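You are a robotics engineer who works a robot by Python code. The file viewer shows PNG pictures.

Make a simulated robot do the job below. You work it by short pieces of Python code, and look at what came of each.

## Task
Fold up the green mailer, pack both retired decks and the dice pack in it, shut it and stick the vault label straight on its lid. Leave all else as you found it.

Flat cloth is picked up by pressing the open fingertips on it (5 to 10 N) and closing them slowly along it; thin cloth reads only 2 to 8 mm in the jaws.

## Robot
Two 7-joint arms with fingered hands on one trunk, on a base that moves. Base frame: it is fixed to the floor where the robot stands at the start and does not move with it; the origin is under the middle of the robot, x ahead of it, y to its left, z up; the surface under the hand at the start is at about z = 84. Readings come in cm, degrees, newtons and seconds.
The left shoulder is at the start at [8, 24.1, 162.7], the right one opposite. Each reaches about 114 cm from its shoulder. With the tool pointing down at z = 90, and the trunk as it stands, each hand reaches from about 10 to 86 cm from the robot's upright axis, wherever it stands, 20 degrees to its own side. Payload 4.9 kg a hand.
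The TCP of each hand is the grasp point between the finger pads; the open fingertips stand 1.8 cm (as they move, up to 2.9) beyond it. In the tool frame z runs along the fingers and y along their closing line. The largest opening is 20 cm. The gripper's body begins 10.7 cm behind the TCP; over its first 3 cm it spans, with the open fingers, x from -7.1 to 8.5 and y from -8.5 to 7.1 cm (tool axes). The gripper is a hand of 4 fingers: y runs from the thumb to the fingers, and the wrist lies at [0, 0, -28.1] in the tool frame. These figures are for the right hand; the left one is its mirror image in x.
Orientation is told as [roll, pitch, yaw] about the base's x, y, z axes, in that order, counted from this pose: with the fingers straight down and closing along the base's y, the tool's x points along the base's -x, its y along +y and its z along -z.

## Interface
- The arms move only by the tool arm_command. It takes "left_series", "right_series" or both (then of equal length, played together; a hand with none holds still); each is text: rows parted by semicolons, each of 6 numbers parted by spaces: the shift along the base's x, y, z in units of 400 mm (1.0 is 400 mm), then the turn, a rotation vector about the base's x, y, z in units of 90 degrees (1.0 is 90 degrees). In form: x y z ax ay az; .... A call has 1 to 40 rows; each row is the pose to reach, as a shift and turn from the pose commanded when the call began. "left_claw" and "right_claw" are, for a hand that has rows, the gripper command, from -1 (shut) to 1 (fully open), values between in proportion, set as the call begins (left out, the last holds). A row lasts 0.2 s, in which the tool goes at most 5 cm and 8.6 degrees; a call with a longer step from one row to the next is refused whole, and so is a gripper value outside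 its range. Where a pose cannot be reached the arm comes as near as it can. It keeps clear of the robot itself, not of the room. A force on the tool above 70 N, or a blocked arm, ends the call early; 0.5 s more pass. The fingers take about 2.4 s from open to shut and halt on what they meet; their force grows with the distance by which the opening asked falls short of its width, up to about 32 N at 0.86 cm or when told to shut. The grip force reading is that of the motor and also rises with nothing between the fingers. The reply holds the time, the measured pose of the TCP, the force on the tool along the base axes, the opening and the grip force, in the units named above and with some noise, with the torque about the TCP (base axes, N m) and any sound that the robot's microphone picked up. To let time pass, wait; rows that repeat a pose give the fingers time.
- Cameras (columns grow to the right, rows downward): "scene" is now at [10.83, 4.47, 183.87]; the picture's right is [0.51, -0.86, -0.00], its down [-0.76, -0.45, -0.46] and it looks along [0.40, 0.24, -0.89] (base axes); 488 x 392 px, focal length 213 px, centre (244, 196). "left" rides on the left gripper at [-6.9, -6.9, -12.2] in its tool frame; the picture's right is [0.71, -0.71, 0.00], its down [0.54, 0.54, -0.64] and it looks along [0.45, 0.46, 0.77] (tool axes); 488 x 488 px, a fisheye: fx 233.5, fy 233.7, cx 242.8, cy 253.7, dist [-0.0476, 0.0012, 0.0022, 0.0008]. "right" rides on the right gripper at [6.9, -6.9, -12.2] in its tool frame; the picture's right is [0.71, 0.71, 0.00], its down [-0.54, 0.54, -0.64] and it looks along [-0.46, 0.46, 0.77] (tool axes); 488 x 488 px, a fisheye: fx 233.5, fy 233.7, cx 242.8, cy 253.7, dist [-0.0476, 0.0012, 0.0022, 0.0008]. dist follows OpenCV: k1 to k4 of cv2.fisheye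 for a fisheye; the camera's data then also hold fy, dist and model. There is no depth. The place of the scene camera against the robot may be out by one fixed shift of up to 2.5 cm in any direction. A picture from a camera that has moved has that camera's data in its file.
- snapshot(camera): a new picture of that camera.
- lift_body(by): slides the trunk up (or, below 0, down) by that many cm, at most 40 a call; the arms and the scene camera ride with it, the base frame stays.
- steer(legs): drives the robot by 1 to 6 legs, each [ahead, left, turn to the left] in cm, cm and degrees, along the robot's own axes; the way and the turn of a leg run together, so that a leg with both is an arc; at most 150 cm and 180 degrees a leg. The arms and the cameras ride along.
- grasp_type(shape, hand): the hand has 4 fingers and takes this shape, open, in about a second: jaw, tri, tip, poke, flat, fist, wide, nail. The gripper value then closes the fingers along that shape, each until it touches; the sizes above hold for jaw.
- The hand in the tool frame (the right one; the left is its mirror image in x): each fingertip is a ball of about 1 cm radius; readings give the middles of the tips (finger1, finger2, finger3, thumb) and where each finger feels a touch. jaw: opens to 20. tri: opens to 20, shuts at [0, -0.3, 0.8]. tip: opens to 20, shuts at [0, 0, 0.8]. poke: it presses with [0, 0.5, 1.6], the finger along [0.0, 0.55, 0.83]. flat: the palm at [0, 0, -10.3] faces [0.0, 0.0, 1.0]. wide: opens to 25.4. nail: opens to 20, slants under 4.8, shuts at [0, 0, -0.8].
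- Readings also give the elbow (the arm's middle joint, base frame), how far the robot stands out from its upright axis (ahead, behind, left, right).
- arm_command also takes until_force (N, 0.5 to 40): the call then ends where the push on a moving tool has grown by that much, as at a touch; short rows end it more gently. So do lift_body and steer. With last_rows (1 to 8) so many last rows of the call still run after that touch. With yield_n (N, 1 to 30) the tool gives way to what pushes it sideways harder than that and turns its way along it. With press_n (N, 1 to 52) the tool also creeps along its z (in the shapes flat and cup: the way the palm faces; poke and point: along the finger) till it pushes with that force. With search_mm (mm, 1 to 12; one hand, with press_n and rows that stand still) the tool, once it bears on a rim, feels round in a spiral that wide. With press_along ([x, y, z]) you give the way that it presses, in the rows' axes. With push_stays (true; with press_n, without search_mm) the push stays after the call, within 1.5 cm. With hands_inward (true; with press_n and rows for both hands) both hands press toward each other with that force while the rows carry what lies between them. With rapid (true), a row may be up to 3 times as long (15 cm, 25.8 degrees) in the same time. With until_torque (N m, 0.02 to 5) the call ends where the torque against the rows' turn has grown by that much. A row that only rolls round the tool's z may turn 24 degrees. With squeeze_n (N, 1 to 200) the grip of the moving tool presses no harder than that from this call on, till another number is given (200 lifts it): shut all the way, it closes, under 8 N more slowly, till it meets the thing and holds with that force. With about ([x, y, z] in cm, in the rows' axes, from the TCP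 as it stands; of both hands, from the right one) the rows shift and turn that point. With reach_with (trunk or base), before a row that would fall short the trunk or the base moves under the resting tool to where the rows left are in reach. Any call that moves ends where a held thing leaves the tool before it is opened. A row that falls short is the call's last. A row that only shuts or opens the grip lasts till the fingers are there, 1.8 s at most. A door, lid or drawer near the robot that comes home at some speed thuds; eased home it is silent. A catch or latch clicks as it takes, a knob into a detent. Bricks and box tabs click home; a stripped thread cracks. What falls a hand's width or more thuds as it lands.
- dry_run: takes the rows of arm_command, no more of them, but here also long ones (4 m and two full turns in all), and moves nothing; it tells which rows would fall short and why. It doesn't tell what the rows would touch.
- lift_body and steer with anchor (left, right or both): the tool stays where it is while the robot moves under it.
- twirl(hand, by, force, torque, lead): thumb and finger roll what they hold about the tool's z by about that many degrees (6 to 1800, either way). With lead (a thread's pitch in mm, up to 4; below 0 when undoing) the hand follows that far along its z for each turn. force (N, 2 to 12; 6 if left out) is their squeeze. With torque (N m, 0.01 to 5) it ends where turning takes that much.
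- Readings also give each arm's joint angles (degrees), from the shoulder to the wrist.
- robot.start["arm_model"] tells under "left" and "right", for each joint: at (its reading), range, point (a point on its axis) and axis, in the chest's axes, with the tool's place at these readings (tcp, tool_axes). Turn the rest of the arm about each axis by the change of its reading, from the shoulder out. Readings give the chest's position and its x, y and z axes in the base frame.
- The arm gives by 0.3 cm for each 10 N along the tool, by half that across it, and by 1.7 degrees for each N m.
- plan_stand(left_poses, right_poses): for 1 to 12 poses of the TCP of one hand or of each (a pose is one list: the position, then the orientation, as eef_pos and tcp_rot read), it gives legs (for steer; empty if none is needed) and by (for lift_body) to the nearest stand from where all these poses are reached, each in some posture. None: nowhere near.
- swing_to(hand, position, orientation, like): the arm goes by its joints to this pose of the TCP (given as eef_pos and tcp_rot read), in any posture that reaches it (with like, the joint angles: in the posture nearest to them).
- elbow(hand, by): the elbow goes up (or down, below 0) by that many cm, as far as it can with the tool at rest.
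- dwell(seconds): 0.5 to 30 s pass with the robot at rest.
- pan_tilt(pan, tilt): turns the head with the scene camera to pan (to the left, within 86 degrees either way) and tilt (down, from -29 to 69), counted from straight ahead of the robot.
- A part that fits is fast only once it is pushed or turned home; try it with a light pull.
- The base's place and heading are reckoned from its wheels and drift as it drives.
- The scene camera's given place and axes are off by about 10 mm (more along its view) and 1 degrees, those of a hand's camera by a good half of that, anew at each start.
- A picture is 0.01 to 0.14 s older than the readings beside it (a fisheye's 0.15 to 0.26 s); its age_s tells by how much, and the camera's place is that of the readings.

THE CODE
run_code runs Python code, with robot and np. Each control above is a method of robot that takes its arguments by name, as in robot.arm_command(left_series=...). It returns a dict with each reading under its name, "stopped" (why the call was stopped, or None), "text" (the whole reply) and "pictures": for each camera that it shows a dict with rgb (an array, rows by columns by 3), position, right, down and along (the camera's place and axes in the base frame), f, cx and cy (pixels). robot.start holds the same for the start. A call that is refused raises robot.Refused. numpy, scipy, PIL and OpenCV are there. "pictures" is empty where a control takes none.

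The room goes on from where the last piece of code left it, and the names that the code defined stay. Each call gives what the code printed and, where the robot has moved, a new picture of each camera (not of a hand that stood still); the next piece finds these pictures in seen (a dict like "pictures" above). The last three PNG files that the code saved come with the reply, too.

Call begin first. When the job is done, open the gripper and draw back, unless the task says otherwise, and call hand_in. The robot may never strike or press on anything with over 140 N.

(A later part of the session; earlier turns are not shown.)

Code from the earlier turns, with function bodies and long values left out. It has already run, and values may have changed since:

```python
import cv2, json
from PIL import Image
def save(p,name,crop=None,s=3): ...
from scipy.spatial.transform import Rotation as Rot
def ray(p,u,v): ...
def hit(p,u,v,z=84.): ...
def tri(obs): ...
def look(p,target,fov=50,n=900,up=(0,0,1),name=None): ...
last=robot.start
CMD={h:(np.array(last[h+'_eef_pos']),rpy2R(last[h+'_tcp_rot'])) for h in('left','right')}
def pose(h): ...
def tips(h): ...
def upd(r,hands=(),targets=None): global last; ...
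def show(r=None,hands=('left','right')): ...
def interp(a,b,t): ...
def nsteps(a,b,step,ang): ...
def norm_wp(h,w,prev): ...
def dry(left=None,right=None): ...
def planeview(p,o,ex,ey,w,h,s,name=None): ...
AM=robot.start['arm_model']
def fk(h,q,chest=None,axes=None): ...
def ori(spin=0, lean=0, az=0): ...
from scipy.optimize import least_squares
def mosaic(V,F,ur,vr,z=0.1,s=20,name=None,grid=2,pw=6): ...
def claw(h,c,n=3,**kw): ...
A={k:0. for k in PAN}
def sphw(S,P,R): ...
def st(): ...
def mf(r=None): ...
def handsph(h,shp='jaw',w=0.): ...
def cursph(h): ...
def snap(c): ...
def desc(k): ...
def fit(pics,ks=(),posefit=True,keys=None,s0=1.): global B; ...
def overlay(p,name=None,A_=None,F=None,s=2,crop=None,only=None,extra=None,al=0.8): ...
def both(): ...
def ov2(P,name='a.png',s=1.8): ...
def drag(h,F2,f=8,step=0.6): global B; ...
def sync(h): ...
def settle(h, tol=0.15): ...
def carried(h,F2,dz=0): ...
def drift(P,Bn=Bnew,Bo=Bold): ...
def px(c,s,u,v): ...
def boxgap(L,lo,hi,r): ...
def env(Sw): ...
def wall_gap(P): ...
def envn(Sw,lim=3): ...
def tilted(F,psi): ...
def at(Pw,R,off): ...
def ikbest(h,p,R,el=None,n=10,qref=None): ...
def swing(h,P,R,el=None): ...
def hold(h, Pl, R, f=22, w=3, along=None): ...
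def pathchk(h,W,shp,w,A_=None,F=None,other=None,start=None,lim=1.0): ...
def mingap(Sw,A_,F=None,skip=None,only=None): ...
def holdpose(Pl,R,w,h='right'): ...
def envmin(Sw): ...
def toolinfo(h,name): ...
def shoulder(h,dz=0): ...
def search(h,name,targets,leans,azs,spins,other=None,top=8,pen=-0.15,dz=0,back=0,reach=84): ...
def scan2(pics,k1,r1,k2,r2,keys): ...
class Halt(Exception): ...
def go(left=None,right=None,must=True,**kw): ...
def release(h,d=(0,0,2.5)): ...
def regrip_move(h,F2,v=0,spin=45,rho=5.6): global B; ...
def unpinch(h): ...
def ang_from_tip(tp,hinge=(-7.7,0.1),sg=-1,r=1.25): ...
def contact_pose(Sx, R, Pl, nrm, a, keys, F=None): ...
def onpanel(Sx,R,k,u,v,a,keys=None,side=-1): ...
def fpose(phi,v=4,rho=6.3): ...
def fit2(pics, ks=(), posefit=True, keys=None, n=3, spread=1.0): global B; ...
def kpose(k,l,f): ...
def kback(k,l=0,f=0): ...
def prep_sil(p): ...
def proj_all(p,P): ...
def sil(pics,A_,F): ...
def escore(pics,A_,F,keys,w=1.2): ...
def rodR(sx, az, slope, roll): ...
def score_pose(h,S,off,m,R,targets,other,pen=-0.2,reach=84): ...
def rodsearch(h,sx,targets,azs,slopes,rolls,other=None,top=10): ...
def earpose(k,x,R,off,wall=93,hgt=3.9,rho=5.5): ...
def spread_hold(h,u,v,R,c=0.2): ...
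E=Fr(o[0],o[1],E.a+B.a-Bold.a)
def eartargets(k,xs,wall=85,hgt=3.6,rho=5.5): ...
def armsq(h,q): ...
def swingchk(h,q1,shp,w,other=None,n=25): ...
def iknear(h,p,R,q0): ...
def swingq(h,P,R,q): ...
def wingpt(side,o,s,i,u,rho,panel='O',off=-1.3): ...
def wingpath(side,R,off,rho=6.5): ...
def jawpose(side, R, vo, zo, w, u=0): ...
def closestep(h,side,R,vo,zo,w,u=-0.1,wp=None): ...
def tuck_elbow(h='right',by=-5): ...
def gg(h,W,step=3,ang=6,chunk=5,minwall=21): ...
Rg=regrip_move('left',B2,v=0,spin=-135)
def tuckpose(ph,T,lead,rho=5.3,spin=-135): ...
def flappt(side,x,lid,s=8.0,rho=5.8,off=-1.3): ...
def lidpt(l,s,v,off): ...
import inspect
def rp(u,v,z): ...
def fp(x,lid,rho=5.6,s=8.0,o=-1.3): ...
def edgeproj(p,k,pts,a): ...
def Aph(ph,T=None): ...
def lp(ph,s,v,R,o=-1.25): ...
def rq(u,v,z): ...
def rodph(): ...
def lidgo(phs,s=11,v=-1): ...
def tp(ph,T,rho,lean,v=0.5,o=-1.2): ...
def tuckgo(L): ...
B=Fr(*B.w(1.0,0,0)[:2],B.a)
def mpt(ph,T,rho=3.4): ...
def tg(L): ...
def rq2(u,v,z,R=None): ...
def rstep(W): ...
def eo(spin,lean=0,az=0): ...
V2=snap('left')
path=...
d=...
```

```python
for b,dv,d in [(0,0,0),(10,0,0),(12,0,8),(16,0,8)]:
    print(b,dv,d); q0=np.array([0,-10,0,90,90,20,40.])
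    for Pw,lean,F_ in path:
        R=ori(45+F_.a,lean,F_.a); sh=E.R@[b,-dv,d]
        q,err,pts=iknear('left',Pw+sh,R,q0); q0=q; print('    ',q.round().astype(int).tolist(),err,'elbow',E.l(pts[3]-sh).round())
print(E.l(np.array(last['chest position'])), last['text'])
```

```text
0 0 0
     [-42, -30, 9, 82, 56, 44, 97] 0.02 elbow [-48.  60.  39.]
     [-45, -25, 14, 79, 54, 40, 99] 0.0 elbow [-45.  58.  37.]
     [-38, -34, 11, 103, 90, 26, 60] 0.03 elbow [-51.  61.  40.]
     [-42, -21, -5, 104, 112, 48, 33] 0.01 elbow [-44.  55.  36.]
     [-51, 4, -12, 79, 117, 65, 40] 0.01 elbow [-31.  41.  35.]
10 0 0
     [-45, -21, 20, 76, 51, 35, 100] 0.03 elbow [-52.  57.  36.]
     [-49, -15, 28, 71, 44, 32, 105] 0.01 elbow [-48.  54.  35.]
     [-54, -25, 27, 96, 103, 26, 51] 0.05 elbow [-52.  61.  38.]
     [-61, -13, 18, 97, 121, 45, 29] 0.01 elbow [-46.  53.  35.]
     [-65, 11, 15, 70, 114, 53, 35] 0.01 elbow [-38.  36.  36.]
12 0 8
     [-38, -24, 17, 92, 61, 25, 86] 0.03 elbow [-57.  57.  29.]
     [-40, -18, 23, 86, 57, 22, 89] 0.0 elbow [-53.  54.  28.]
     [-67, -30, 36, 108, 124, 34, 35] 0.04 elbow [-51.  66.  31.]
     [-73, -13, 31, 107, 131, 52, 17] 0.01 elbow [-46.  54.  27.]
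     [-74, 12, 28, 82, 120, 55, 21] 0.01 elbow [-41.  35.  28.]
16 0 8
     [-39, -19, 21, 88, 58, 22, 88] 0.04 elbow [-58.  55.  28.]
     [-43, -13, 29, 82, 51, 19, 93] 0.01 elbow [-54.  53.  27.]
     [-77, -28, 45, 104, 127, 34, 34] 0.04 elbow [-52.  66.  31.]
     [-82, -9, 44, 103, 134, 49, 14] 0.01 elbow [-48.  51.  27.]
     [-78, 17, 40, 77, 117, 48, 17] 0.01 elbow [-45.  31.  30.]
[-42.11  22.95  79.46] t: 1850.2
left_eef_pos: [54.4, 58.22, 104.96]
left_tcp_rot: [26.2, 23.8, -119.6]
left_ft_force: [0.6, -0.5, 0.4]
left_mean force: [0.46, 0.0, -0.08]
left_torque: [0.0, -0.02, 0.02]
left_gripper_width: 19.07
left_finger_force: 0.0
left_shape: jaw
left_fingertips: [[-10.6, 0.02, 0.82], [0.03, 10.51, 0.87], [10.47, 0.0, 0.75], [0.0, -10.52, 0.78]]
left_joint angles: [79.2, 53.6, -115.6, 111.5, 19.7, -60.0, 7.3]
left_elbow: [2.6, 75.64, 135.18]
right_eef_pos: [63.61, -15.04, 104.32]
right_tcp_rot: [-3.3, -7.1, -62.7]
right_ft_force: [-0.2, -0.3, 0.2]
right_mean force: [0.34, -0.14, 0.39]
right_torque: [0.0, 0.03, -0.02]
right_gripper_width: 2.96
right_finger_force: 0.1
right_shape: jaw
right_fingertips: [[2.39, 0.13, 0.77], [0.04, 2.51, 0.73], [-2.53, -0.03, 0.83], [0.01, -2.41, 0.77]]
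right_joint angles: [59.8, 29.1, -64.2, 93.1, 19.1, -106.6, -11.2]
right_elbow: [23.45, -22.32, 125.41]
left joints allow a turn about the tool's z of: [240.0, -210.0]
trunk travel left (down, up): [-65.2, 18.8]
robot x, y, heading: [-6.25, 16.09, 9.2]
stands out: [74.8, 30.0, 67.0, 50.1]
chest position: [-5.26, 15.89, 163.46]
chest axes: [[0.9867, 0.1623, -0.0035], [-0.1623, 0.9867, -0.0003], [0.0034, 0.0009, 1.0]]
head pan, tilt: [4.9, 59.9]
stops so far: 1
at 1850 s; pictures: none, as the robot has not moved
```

```python
claw('left',-0.7,12)
go(left=(E.w(8,50,30),eo(-135,25,0)),step=3,ang=6,quiet=True); st()
r=robot.pan_tilt(pan=84,tilt=55); upd(r); save(snap('scene'),'a.png',None,2)
r=robot.pan_tilt(pan=4.9,tilt=59.9); upd(r)
for Pe,lean in[((0,47,24),80),((2,47,30),75),((4,50,36),85),((0,47,18),85)]:
    R=eo(45,lean,0); q,err,pts=iknear('left',E.w(*Pe),R,[-40,-35,10,100,70,30,80]); print(Pe,q.round(),err,E.l(pts[3]).round(),swingchk('left',q,'jaw',3,other=cursph('right')))
```

```text
left B [-7.36 43.19 29.95] q [86.9, 58.3, -120.3, 137.8, 26.1, -82.5, 13.5] elbow [-2.7, 78.18, 138.19] wall 130.0
right B [  2.98 -26.77  20.32] q [59.7, 29.1, -64.2, 93.0, 19.2, -106.6, -11.1] elbow [23.45, -22.32, 125.41] wall 26.5
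(0, 47, 24) [-32. -49.   5. 119.  77.  29.  70.] 0.01 [-61.  64.  47.] ({}, np.float64(60.4))
(2, 47, 30) [-47. -53.  11. 131. 109.  39.  44.] 0.02 [-56.  72.  49.] ({}, np.float64(64.8))
(4, 50, 36) [-37. -52.  14. 132.  95.  28.  55.] 0.02 [-60.  68.  49.] ({}, np.float64(60.2))
(0, 47, 18) [-41. -45.   6. 104.  64.  41.  87.] 0.0 [-56.  66.  45.] ({'pan': (14.1, 0, np.float64(0.88)), 'table': (13.4, 0.9, np.float64(1.0)), 'disp': (11.5, 12.9, np.float64(0.96)), 'other': (14.7, 0, np.float64(0.58))}, np.float64(62.2))
at 1862 s; pictures: scene, left, a.png
```

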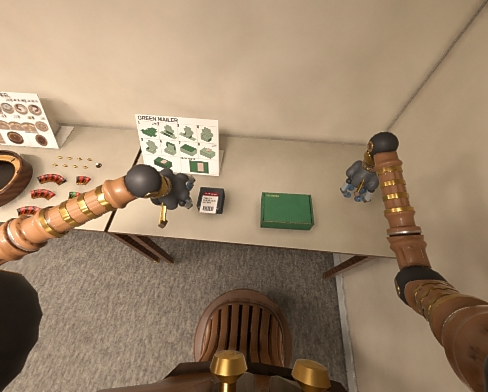

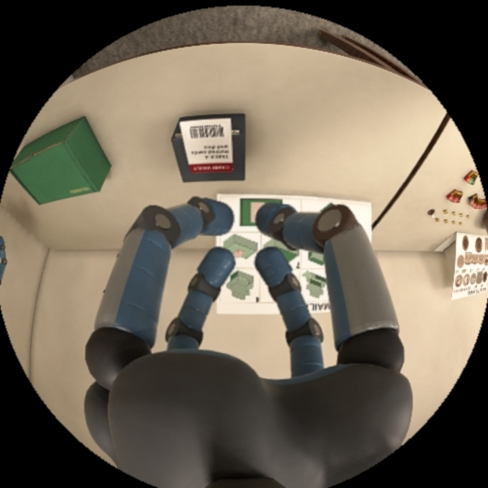

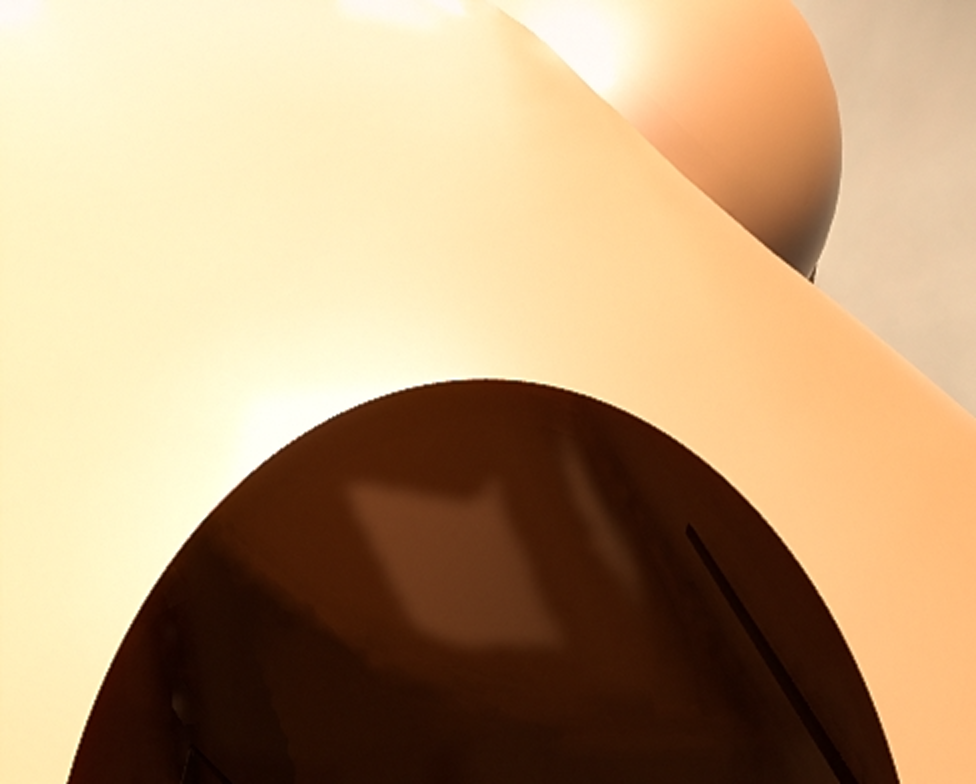

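```python
go(left=(E.w(14,44,24),eo(-135,35,0)),step=3,ang=6,quiet=True); st()
for i in range(2):
    r=robot.elbow(hand='left',by=-7); upd(r); print(r['stopped'],last['left_joint angles'],E.l(np.array(last['left_elbow'])).round())
```

```text
left B [-1.5  37.28 23.77] q [81.2, 49.4, -125.1, 127.2, 8.0, -75.1, 17.2] elbow [0.98, 73.57, 132.65] wall 124.9
right B [  3.   -26.8   20.31] q [59.8, 29.1, -64.2, 93.1, 19.1, -106.6, -11.2] elbow [23.45, -22.32, 125.41] wall 26.5
None [94.4, 36.9, -125.8, 127.1, 5.1, -76.3, 0.3] [-33.  72.  42.]
None [103.7, 30.2, -128.7, 127.2, 3.4, -77.1, -9.0] [-36.  67.  39.]
at 1865 s; pictures: scene, left
```

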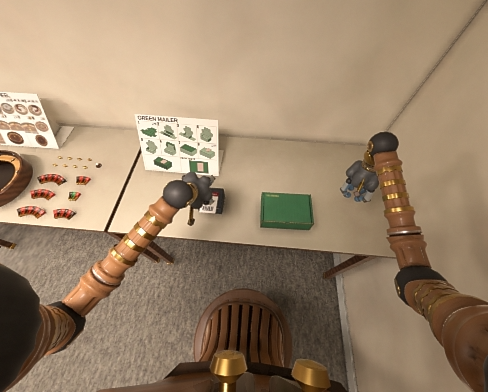

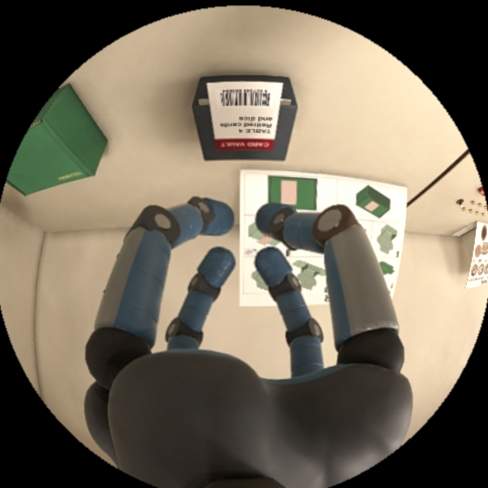

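```python
r=robot.elbow(hand='left',by=8); upd(r)
W=[(E.w(32,26,20),eo(-135,30,0))]
pathchk('left',W,'jaw',3,other=cursph('right'),lim=10)
go(left=W,step=3,ang=6,quiet=True); st()
for i in range(4):
    r=robot.elbow(hand='left',by=-5); upd(r); print(r['stopped'],last['left_joint angles'],E.l(np.array(last['left_elbow'])).round())
```

```text
{}
left B [15.7  18.59 19.86] q [33.5, 40.0, -87.0, 91.6, 14.8, -76.3, 13.1] elbow [22.09, 57.55, 129.53] wall 105.4
right B [  2.95 -26.97  20.12] q [60.0, 29.0, -64.3, 93.3, 19.1, -106.7, -11.2] elbow [23.54, -22.42, 125.36] wall 26.4
None [29.4, 28.4, -70.9, 91.5, 6.3, -78.6, 0.0] [-13.  54.  41.]
None [-6.3, 14.9, -18.0, 91.5, -7.8, -78.1, -19.9] [-19.  44.  37.]
None [-6.2, 14.9, -18.0, 91.5, -7.9, -78.1, -19.9] [-19.  44.  37.]
None [-6.2, 14.9, -18.1, 91.5, -7.9, -78.1, -19.9] [-19.  44.  37.]
at 1874 s; pictures: scene, left
```

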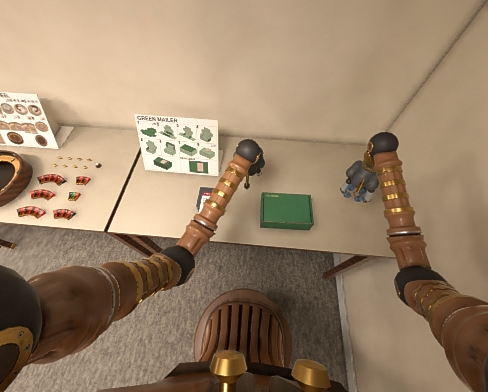

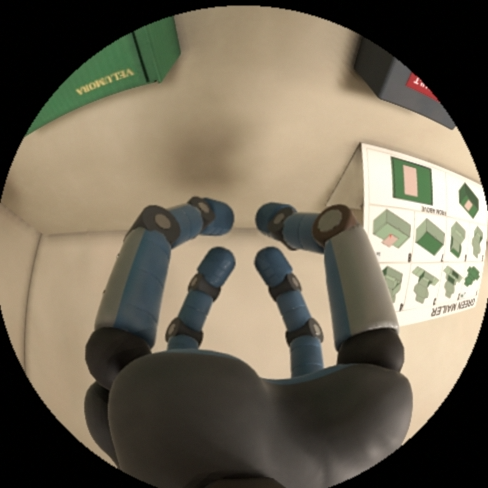

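```python
W=[(E.w(22,32,22),eo(-135,55,0)),(E.w(12,42,22),eo(-135,75,0))]
pathchk('left',W,'jaw',3,other=cursph('right'),lim=10); dry(left=W)
for w in W:
    go(left=w,step=2.5,ang=5,quiet=True); print(last['left_joint angles'],E.l(np.array(last['left_elbow'])).round())
r=robot.pan_tilt(pan=84,tilt=35); upd(r); save(snap('scene'),'a.png',None,2)
r=robot.pan_tilt(pan=4.9,tilt=59.9); upd(r)
```

```text
{}
every row is in reach
left fingertips at the last pose, as now bent (base frame): [[45.4, 42.6, 103.9], [46.3, 42.7, 107.4], [45.7, 46.2, 107.4], [44.8, 46.0, 103.9]]
[-3.3, -12.3, -16.1, 111.9, -24.5, -48.2, -19.6] [-40.  46.  35.]
[3.2, -33.1, -7.0, 113.9, -35.5, -6.8, -12.7] [-55.  45.  40.]
at 1882 s; pictures: scene, left, a.png
```

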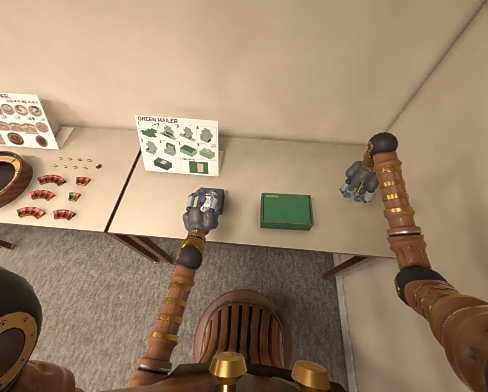

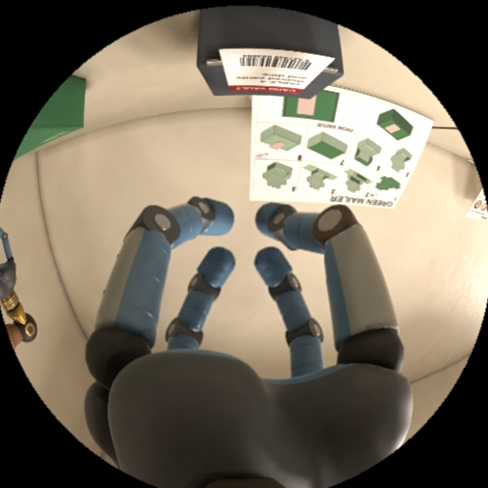

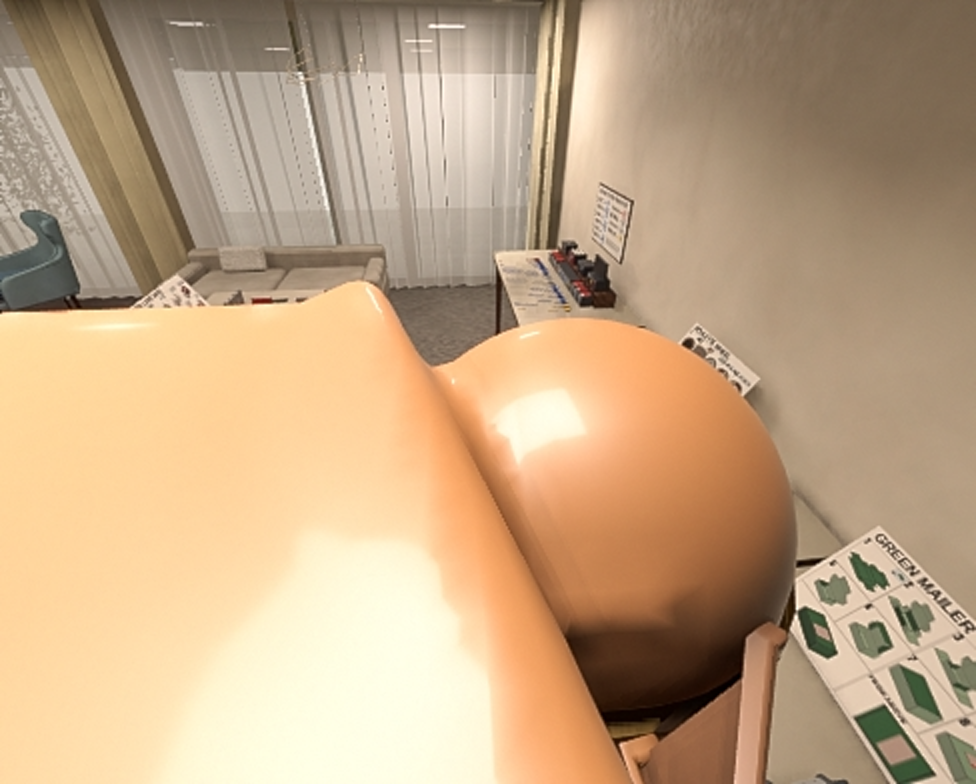

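```python
W=[(E.w(12,44.4,17),eo(-135,72,0))]
pathchk('left',W,'jaw',3,lim=10)
go(left=W,step=2.5,ang=5,quiet=True); settle('left'); print(last['left_joint angles'])
V3=snap('left'); print(E.l(V3['position']))
im=planeview(V3,E.w(10.8,52,12),-E.R[:,1],np.array([0,0,-1.]),16,13,60)
for z in range(0,13): cv2.line(im,(0,(12-z)*60),(30,(12-z)*60),(255,0,0),1); cv2.putText(im,str(z),(32,(12-z)*60+4),0,0.5,(255,0,0),1)
for v in range(37,52): cv2.line(im,((52-v)*60,0),((52-v)*60,20),(255,0,0),1); cv2.putText(im,str(v),((52-v)*60-8,34),0,0.5,(255,0,0),1)
Image.fromarray(im).save('a.png')
```

```text
{'table': (9.8, 60.0, 0), 'disp': (5.4, 21.9, 0)}
[-0.5, -31.2, -2.2, 108.0, -33.2, -5.5, -12.1]
[-3.73 44.6  10.83]
at 1883 s; pictures: scene, left, a.png
```

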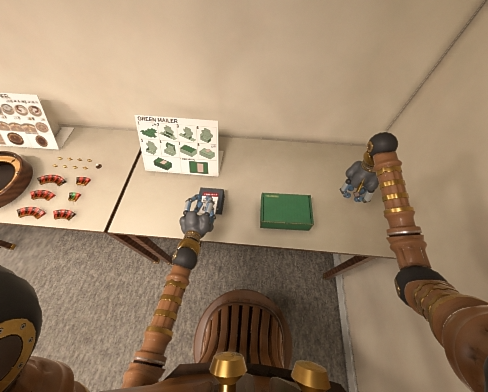

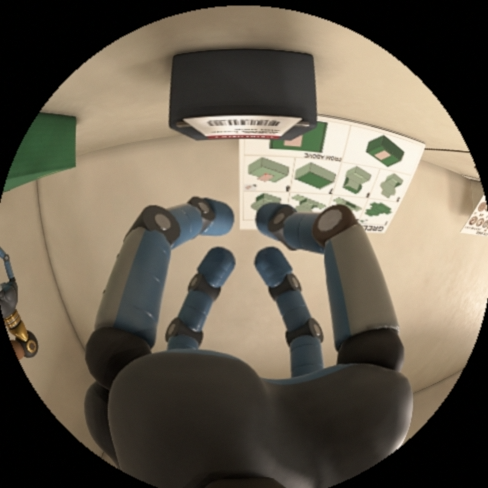

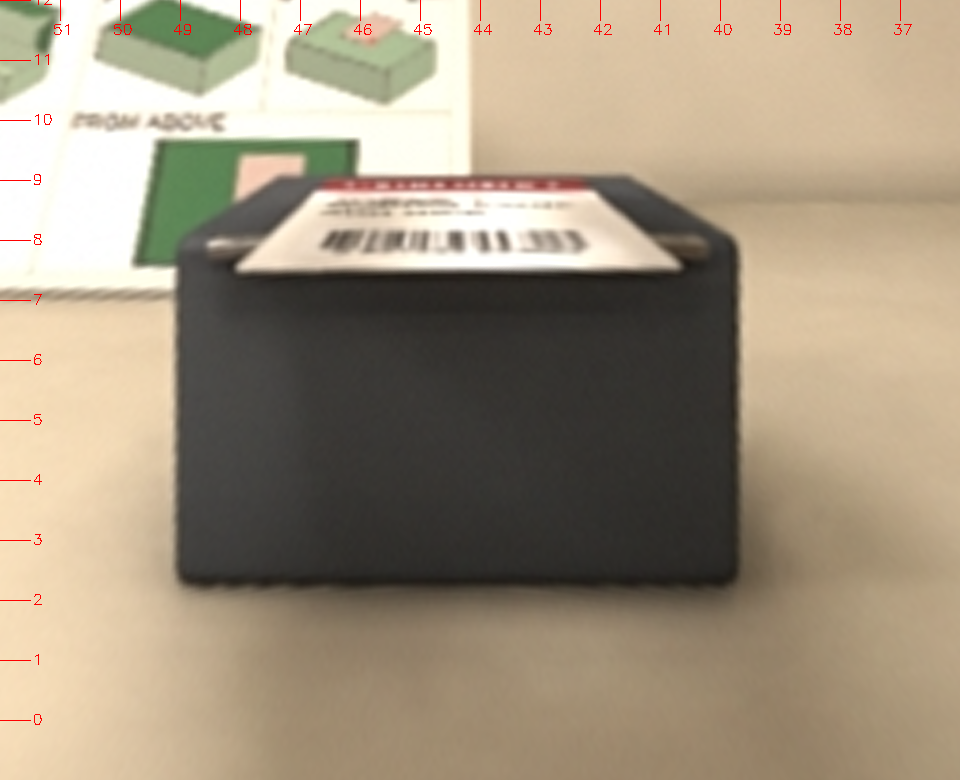

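```python
go(left=(E.w(7,44.4,19),eo(-135,75,0)),step=2.5,ang=5,quiet=True)
for sp in(-225,-315):
    go(left=(None,eo(sp,75,0)),ang=7,quiet=True); print(last['left_joint angles'],E.l(np.array(last['left_elbow'])).round())
Rg=eo(45,87,0)
W=[(E.w(7,44.37,12),eo(45,82,0)),(E.w(7.5,44.37,7.7),Rg)]
pathchk('left',W+[(E.w(11.2,44.37,7.52),Rg)],'jaw',3,lim=4); dry(left=W+[(E.w(11.2,44.37,7.52),Rg)])
go(left=W,step=2,ang=4,quiet=True); settle('left'); print(last['left_joint angles'],E.l(np.array(last['left_elbow'])).round(),mf()); print(E.l(tips('left')))
V4=snap('left'); mosaic([V4],E,(6,26),(35,55),7.5,40,'m.png',1)
```

```text
[9.9, -38.4, -6.0, 111.9, -72.0, 3.5, -68.2] [-59.  42.  42.]
STOPPED: stopped in row 9 (left hand): the arm was blocked (arm near the robot's body); the commanded pose is now the m
Traceback (most recent call last):
  File "code239", line 3, in <module>
    go(left=(None,eo(sp,75,0)),ang=7,quiet=True); print(last['left_joint angles'],E.l(np.array(last['left_elbow'])).round())
    ~~^^^^^^^^^^^^^^^^^^^^^^^^^^^^^^^^^^^^^^^^^^
  File "code59", line 9, in go
    if must and r['stopped'] and 'until_force' not in kw and 'until_torque' not in kw: raise Halt(r['stopped'])
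                                                                                       ^^^^^^^^^^^^^^^^^^^^^^^^
Halt: stopped in row 9 (left hand): the arm was blocked (arm near the robot's body); the commanded pose is now the measured one
at 1890 s; pictures: scene, left
```

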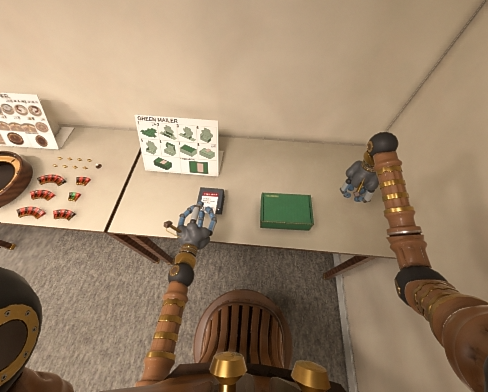

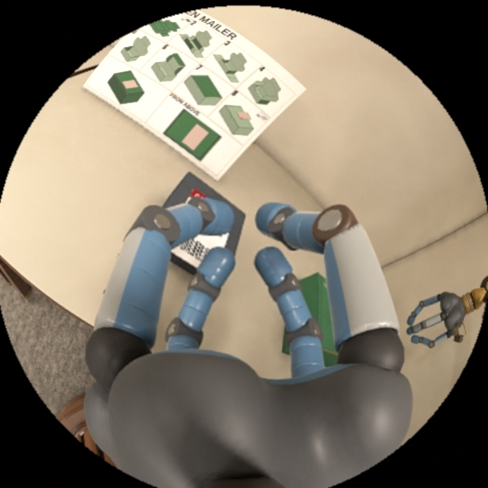

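```python
print(last['text']); print(E.l(np.array(last['left_elbow'])))
```

```text
t: 1889.9
left_eef_pos: [39.51, 45.75, 102.88]
left_tcp_rot: [-74.9, -2.8, 99.3]
left_ft_force: [-0.3, -0.1, 1.5]
left_torque: [-0.02, -0.02, 0.0]
left_gripper_width: 2.95
left_finger_force: 0.2
left_shape: jaw
left_fingertips: [[-2.47, -0.02, 0.8], [0.03, 2.48, 0.73], [2.54, 0.02, 0.78], [-0.06, -2.52, 0.78]]
left_joint angles: [8.9, -38.3, -5.7, 112.0, -70.0, 2.9, -117.1]
left_elbow: [-25.18, 32.85, 125.9]
right_eef_pos: [63.59, -15.27, 104.12]
right_tcp_rot: [-3.2, -7.0, -62.7]
right_ft_force: [0.0, -0.5, 0.7]
right_torque: [0.01, -0.02, 0.02]
right_gripper_width: 2.96
right_finger_force: 0.1
right_shape: jaw
right_fingertips: [[2.39, 0.13, 0.77], [0.04, 2.51, 0.73], [-2.53, -0.03, 0.83], [0.01, -2.41, 0.77]]
right_joint angles: [59.5, 29.3, -64.1, 92.8, 19.3, -106.6, -11.1]
right_elbow: [23.92, -22.45, 125.24]
left joints allow a turn about the tool's z of: [0.0, -360.0]
the left forearm leant on something, up to 16 N
trunk travel left (down, up): [-65.1, 18.9]
robot x, y, heading: [-6.25, 16.09, 9.2]
stands out: [71.5, 30.0, 32.9, 50.3]
chest position: [-5.55, 15.56, 163.26]
chest axes: [[0.9867, 0.1623, -0.002], [-0.1623, 0.9867, 0.0011], [0.0021, -0.0007, 1.0]]
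head pan, tilt: [4.9, 59.8]
stops so far: 2
stopped in row 9 (left hand): the arm was blocked (arm near the robot's body); the commanded pose is now the measured one
[-58.77  43.13  41.9 ]
at 1890 s; pictures: none, as the robot has not moved
```

```python
def ikel(h,p,R,q0,el):
    lim=np.array(AM[h]['range']); q0=np.array(q0,float)
    def f(q):
        t,Rt,pts,_=fk(h,q); return np.r_[(t-p)*3,Rot.from_matrix(Rt@R.T).as_rotvec()*100,(q-q0)*0.003,(pts[3]-el)*0.1]
    s=least_squares(f,np.clip(q0,lim[:,0]+2,lim[:,1]-2),bounds=(lim[:,0]+1,lim[:,1]-1),max_nfev=200); q=s.x; t,Rt,pts,_=fk(h,q)
    return q,round(float(np.linalg.norm(t-p)+30*Rot.from_matrix(Rt@R.T).magnitude()),2),pts
Pt=E.w(8,44.4,20); Rt_=eo(45,78,0)
q,err,pts=ikel('left',Pt,Rt_,[-35,-38,5,105,-110,-25,-110],E.w(-52,66,44)); print(q.round(),err,E.l(pts[3]).round(),swingchk('left',q,'jaw',3,other=cursph('right')))
q0=np.array(last['left_joint angles'])
for t in np.linspace(0,1,6):
    p_,R_,pp,_=fk('left',q0+(q-q0)*t); print(E.l(p_).round(1),E.l(pp[3]).round(1))
```

```text
[ -46.  -39.   13.  111.  -86.  -34. -121.] 0.0 [-51.  66.  42.] ({'table': (10.9, 10.9, np.float64(0.38)), 'disp': (7.1, 12.9, np.float64(0.38))}, np.float64(3.7))
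[ 6.7 44.2 19.1] [-58.9  42.7  41.6]
[ 5.6 44.2 17.3] [-59.3  47.7  41.7]
[ 5.2 44.5 16.5] [-58.7  52.6  41.8]
[ 5.5 44.9 16.7] [-57.1  57.4  41.9]
[ 6.5 45.  17.9] [-54.5  61.8  42. ]
[ 8.  44.4 20. ] [-51.2  65.6  42.1]
at 1890 s; pictures: none, as the robot has not moved
```

```python
r=swingq('left',Pt,Rt_,q); show(r,('left',)); print(E.l(np.array(last['left_elbow'])).round())
def elbax(h='left'):
    e=E.l(np.array(last[h+'_elbow'])); c=E.l(np.array(last['chest position'])); return (e-c)[:2].round(0)
def gl(W,step=2,ang=4,chunk=3,minlat=29,**kw):
    cur=CMD['left']; rows=[]
    for t in W:
        t=norm_wp('left',t,cur); k=nsteps(cur,t,step,ang); rows+=[interp(cur,t,(j+1)/k) for j in range(k)]; cur=t
    for i in range(0,len(rows),chunk):
        r=go(left=rows[i:i+chunk],step=4.9,ang=8.4,quiet=True,**kw)
        if 'leant' in r['text']: raise Halt('leant')
        e=elbax()
        if e[1]<minlat and e[0]<25: raise Halt('left elbow near the body %s'%e)
    print('q',last['left_joint angles'],'elbow rel',elbax())
print(elbax())
```

```text
None [40.24, 45.89, 104.04] [-44.8, -39.3, 11.5, 111.2, -86.9, -33.8, -121.5] [-21.9, 56.18, 125.93]
t 1893.6 stopped: None
  left [40.24, 45.89, 104.04] [-73.2, -43.8, 88.4] F [-0.6, -0.3, -0.3] T [0.05, 0.0, -0.01] w 2.95 ff 0.1
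  > stops so far: 2
[-51.  66.  42.]
[-9. 43.]
at 1894 s; pictures: scene, left
```

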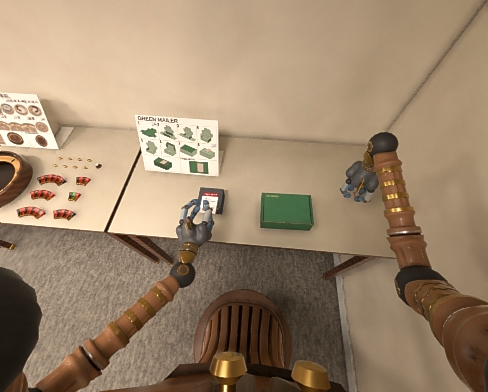

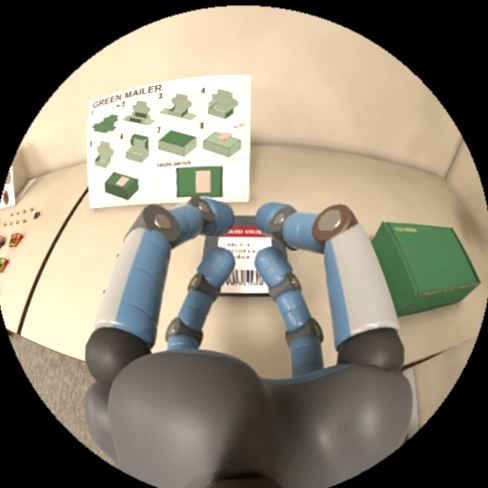

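```python
Rg=eo(45,87,0)
W=[(E.w(7,44.37,12),eo(45,82,0)),(E.w(7.5,44.37,7.7),Rg)]
pathchk('left',W+[(E.w(11.2,44.37,7.52),Rg)],'jaw',3,lim=4); dry(left=W+[(E.w(11.2,44.37,7.52),Rg)])
gl(W); settle('left'); print(mf()); print(E.l(tips('left')))
V4=snap('left'); mosaic([V4],E,(6,26),(35,55),7.5,40,'m.png',1)
```

```text
{'table': (1.9, 0.9, 2), 'disp': (-1.2, 2.9, 2)}
every row is in reach
left fingertips at the last pose, as now bent (base frame): [[44.1, 48.2, 93.2], [43.9, 48.2, 89.7], [44.5, 44.7, 89.7], [44.7, 44.7, 93.2]]
q [-57.2, -29.8, 13.1, 79.7, -115.2, -51.9, -85.3] elbow rel [-1. 40.]
{'left': [0.16, 0.07, -0.21], 'right': [0.3, -0.04, -0.03]}
[[ 8.43 45.93  9.55]
 [ 8.2  45.94  6.02]
 [ 8.24 42.42  5.97]
 [ 8.42 42.45  9.6 ]]
at 1898 s; pictures: scene, left, m.png
```

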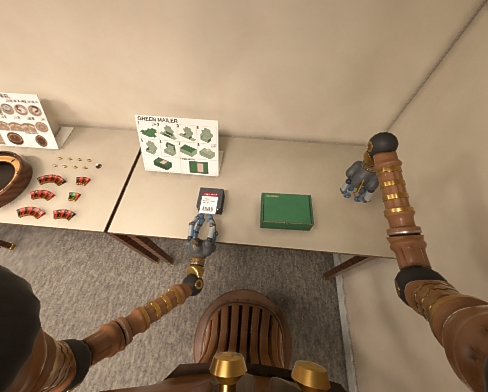

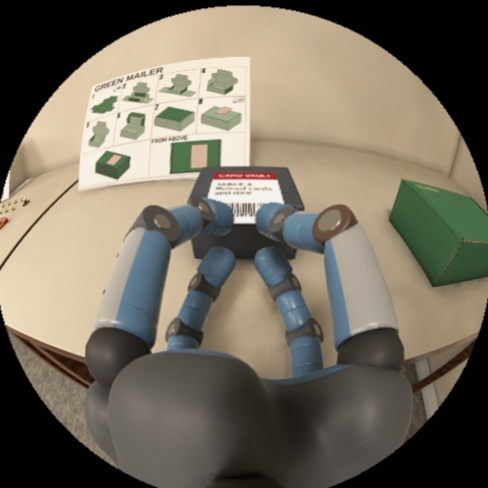

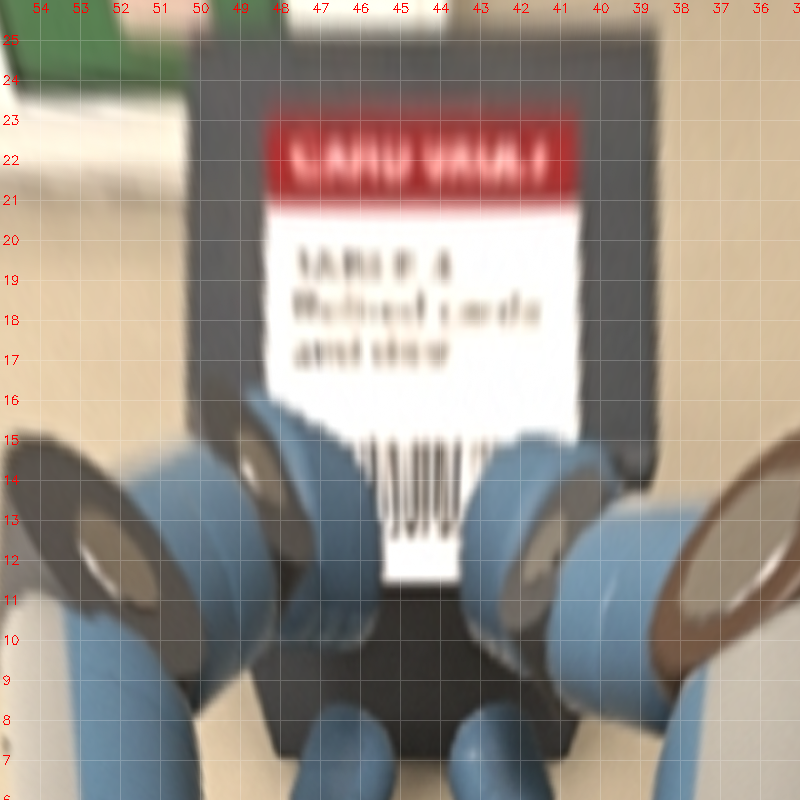

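```python
CMD['left']=pose('left')
go(left=(E.w(9.5,44.4,7.65),Rg),step=1,quiet=True); settle('left')
r=go(left=(E.w(11.2,44.4,7.65),Rg),step=0.4,hold=2,quiet=True,until_force=2.5); print(mf(),E.l(tips('left')))
settle('left'); print(mf(),E.l(tips('left')))
r=claw('left',-1,10,squeeze_n=12); show(r,('left',)); print(E.l(tips('left')))
V5=snap('left'); save(V5,'a.png',(144,120,344,320),5)
```

```text
{'left': [0.6, -0.28, -0.4], 'right': [-0.39, -0.24, -0.03]} [[12.12 46.28  9.34]
 [11.87 46.28  5.81]
 [11.95 42.76  5.77]
 [12.13 42.8   9.4 ]]
{'left': [-0.08, 0.05, -0.18], 'right': [0.34, -0.02, 0.35]} [[12.09 46.    9.34]
 [11.84 46.01  5.81]
 [11.89 42.49  5.77]
 [12.07 42.53  9.4 ]]
t 1907.3 stopped: None
  left [43.51, 46.21, 91.62] [-85.9, -45.0, 97.1] F [0.8, 0.1, 0.1] T [-0.01, -0.04, -0.02] w 0.45 ff 11.5
  > left_mean force: [-0.04, -0.11, -0.1]
  > left_touch: [[-0.61, 0.16, 0.83], [-0.07, 0.46, 0.69], [0.57, -0.22, 0.75], [0.17, -0.53, 0.79]]
  > right_mean force: [-0.04, 0.11, 0.08]
  > left joints allow a turn about the tool's z of: [110.0, -260.0]
  > stops so far: 2
[[12.01 45.06  8.29]
 [11.87 45.05  6.79]
 [11.86 43.49  6.84]
 [11.85 43.6   8.21]]
at 1907 s; pictures: scene, left, a.png
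```

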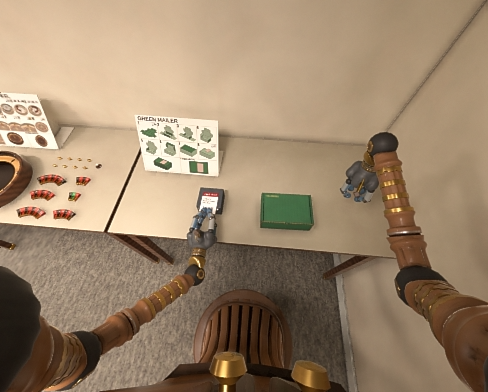

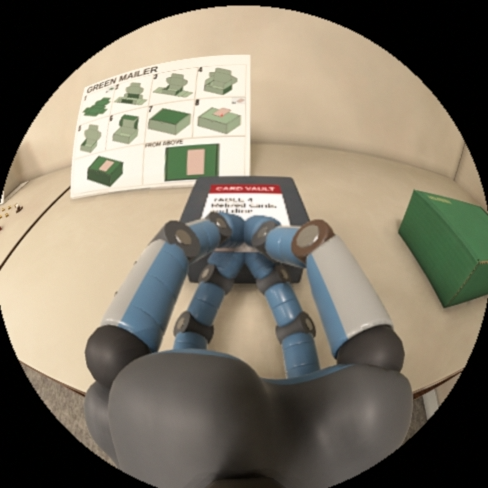

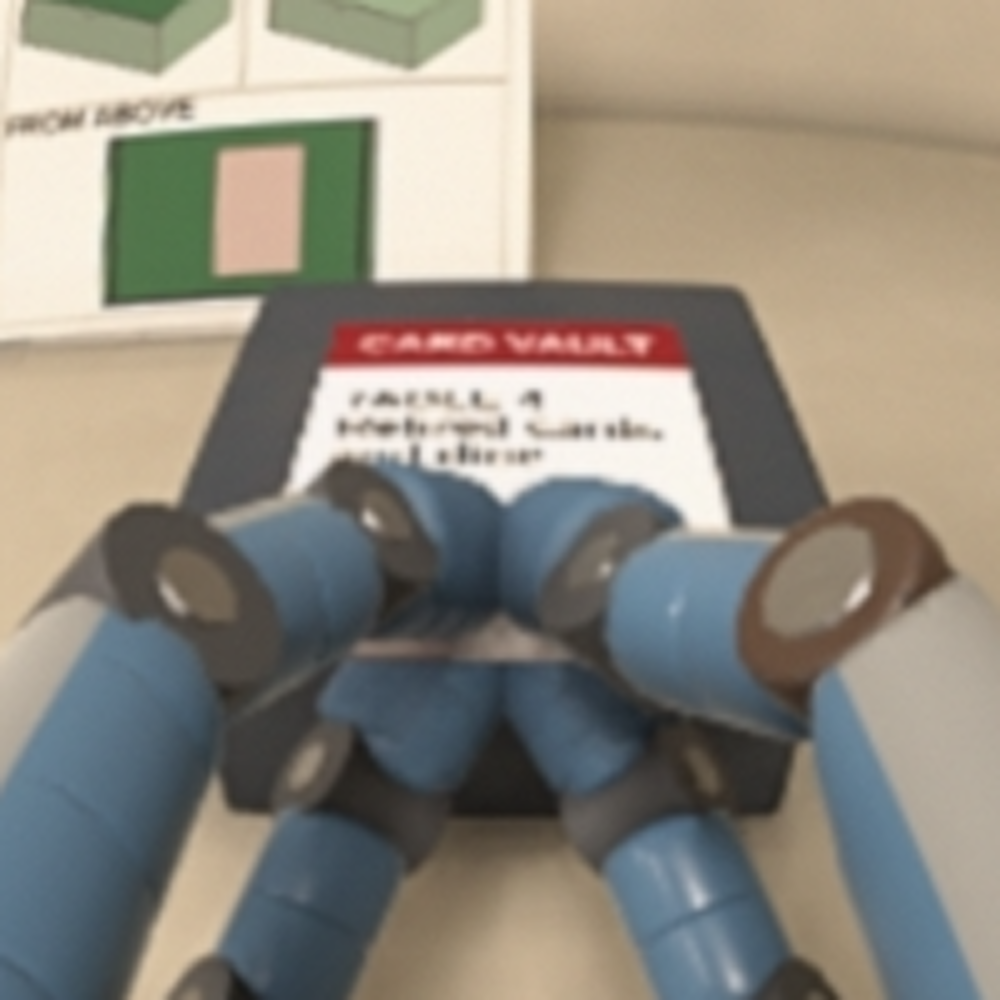

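```python
g0=CMD['left']; piv=E.w(22.35,44.4,7.55)
def peel(th,dz=0,du=0):
    Q=Rot.from_rotvec(E.R[:,1]*np.radians(th)).as_matrix()
    return (piv+Q@(g0[0]-piv)+E.R@[du,0,dz],Q@g0[1])
print(E.l(peel(5)[0]))
for th in(1.5,3,5,8):
    r=go(left=peel(th),step=0.25,ang=1.5,hold=3,quiet=True); print(th,(E.R.T@mf()['left']).round(2),last['left_torque'],last['left_gripper_width'],last['left_finger_force'])
    if np.linalg.norm(mf()['left'])>5: break
V6=snap('left'); save(V6,'a.png',(144,120,344,320),5)
```

```text
[11.25 44.4   8.62]
1.5 [-0.37  0.05  0.15] [-0.01, -0.01, -0.01] 0.45 12.4
3 [ 0.19  0.08 -0.36] [-0.02, -0.04, 0.0] 0.45 12.1
5 [0.04 0.3  0.25] [0.03, -0.03, 0.0] 0.45 12.3
8 [-0.17 -0.35  0.55] [-0.01, -0.02, 0.0] 0.45 11.5
at 1912 s; pictures: scene, left, a.png
```

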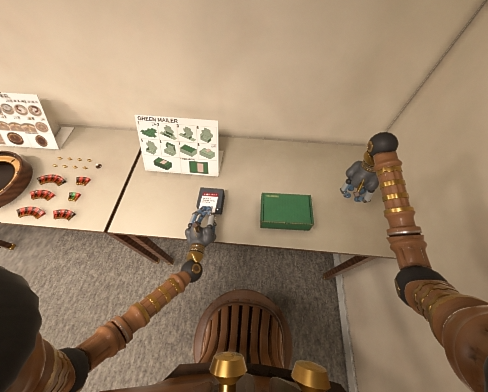

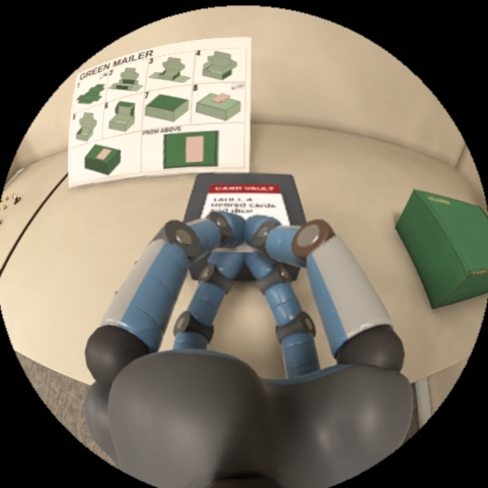

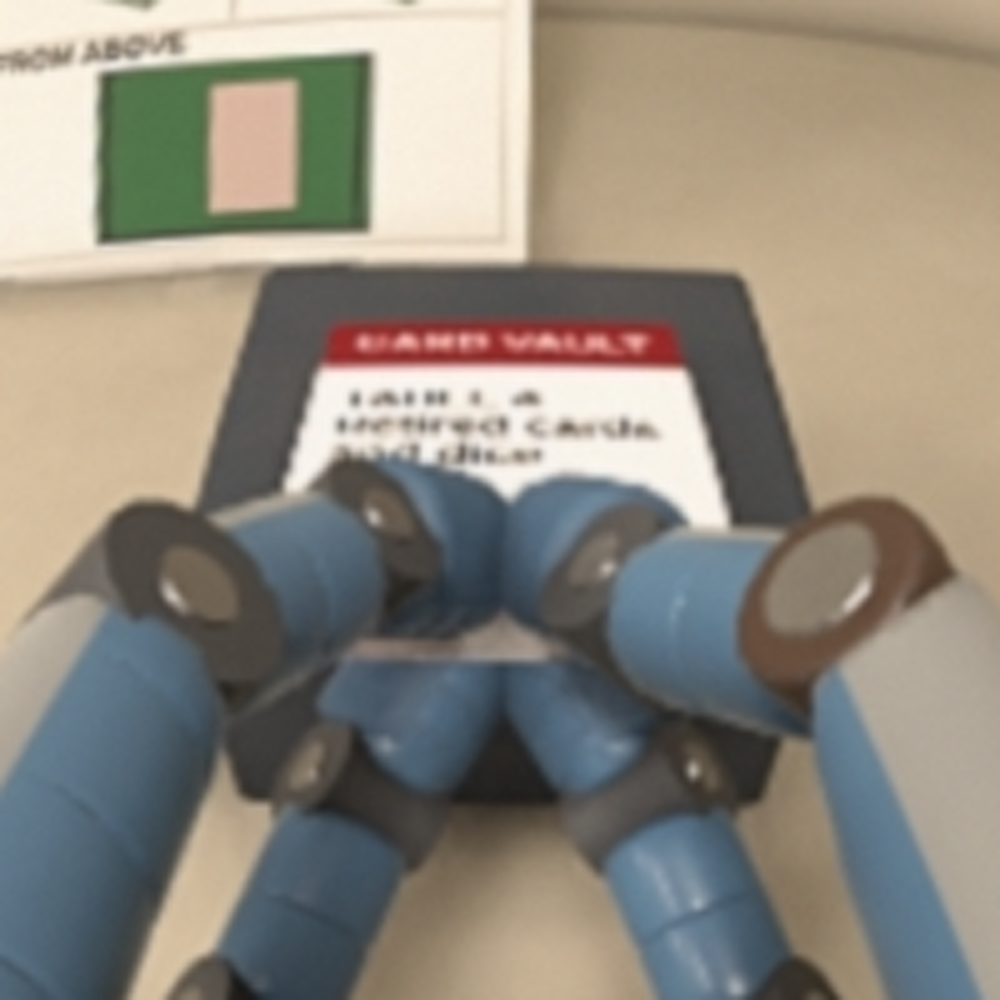

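```python
for th,dz in((13,0),(18,0),(18,0.5),(18,1.2),(18,2.5),(18,5)):
    r=go(left=peel(th,dz),step=0.4,ang=1.5,hold=3,quiet=True); print(th,dz,(E.R.T@mf()['left']).round(2),last['left_gripper_width'],last['left_finger_force'],elbax())
    if np.linalg.norm(mf()['left'])>5: break
V7=snap('left'); save(V7,'a.png',(144,120,344,320),5); save(snap('scene'),'s.png',(160,160,260,260),8)
```

```text
13 0 [-0.18  0.02  0.15] 0.36 11.9 [-4. 39.]
18 0 [-0.04  0.13  0.03] 0.39 11.7 [-5. 39.]
18 0.5 [-0.07  0.24 -0.17] 0.34 11.8 [-5. 39.]
18 1.2 [ 0.25 -0.2   0.14] 0.43 12.0 [-6. 39.]
18 2.5 [-0.27 -0.24  0.19] 0.28 12.0 [-6. 40.]
18 5 [-0.02 -0.09  0.11] 0.39 12.0 [-6. 41.]
at 1921 s; pictures: scene, left, a.png, s.png
```

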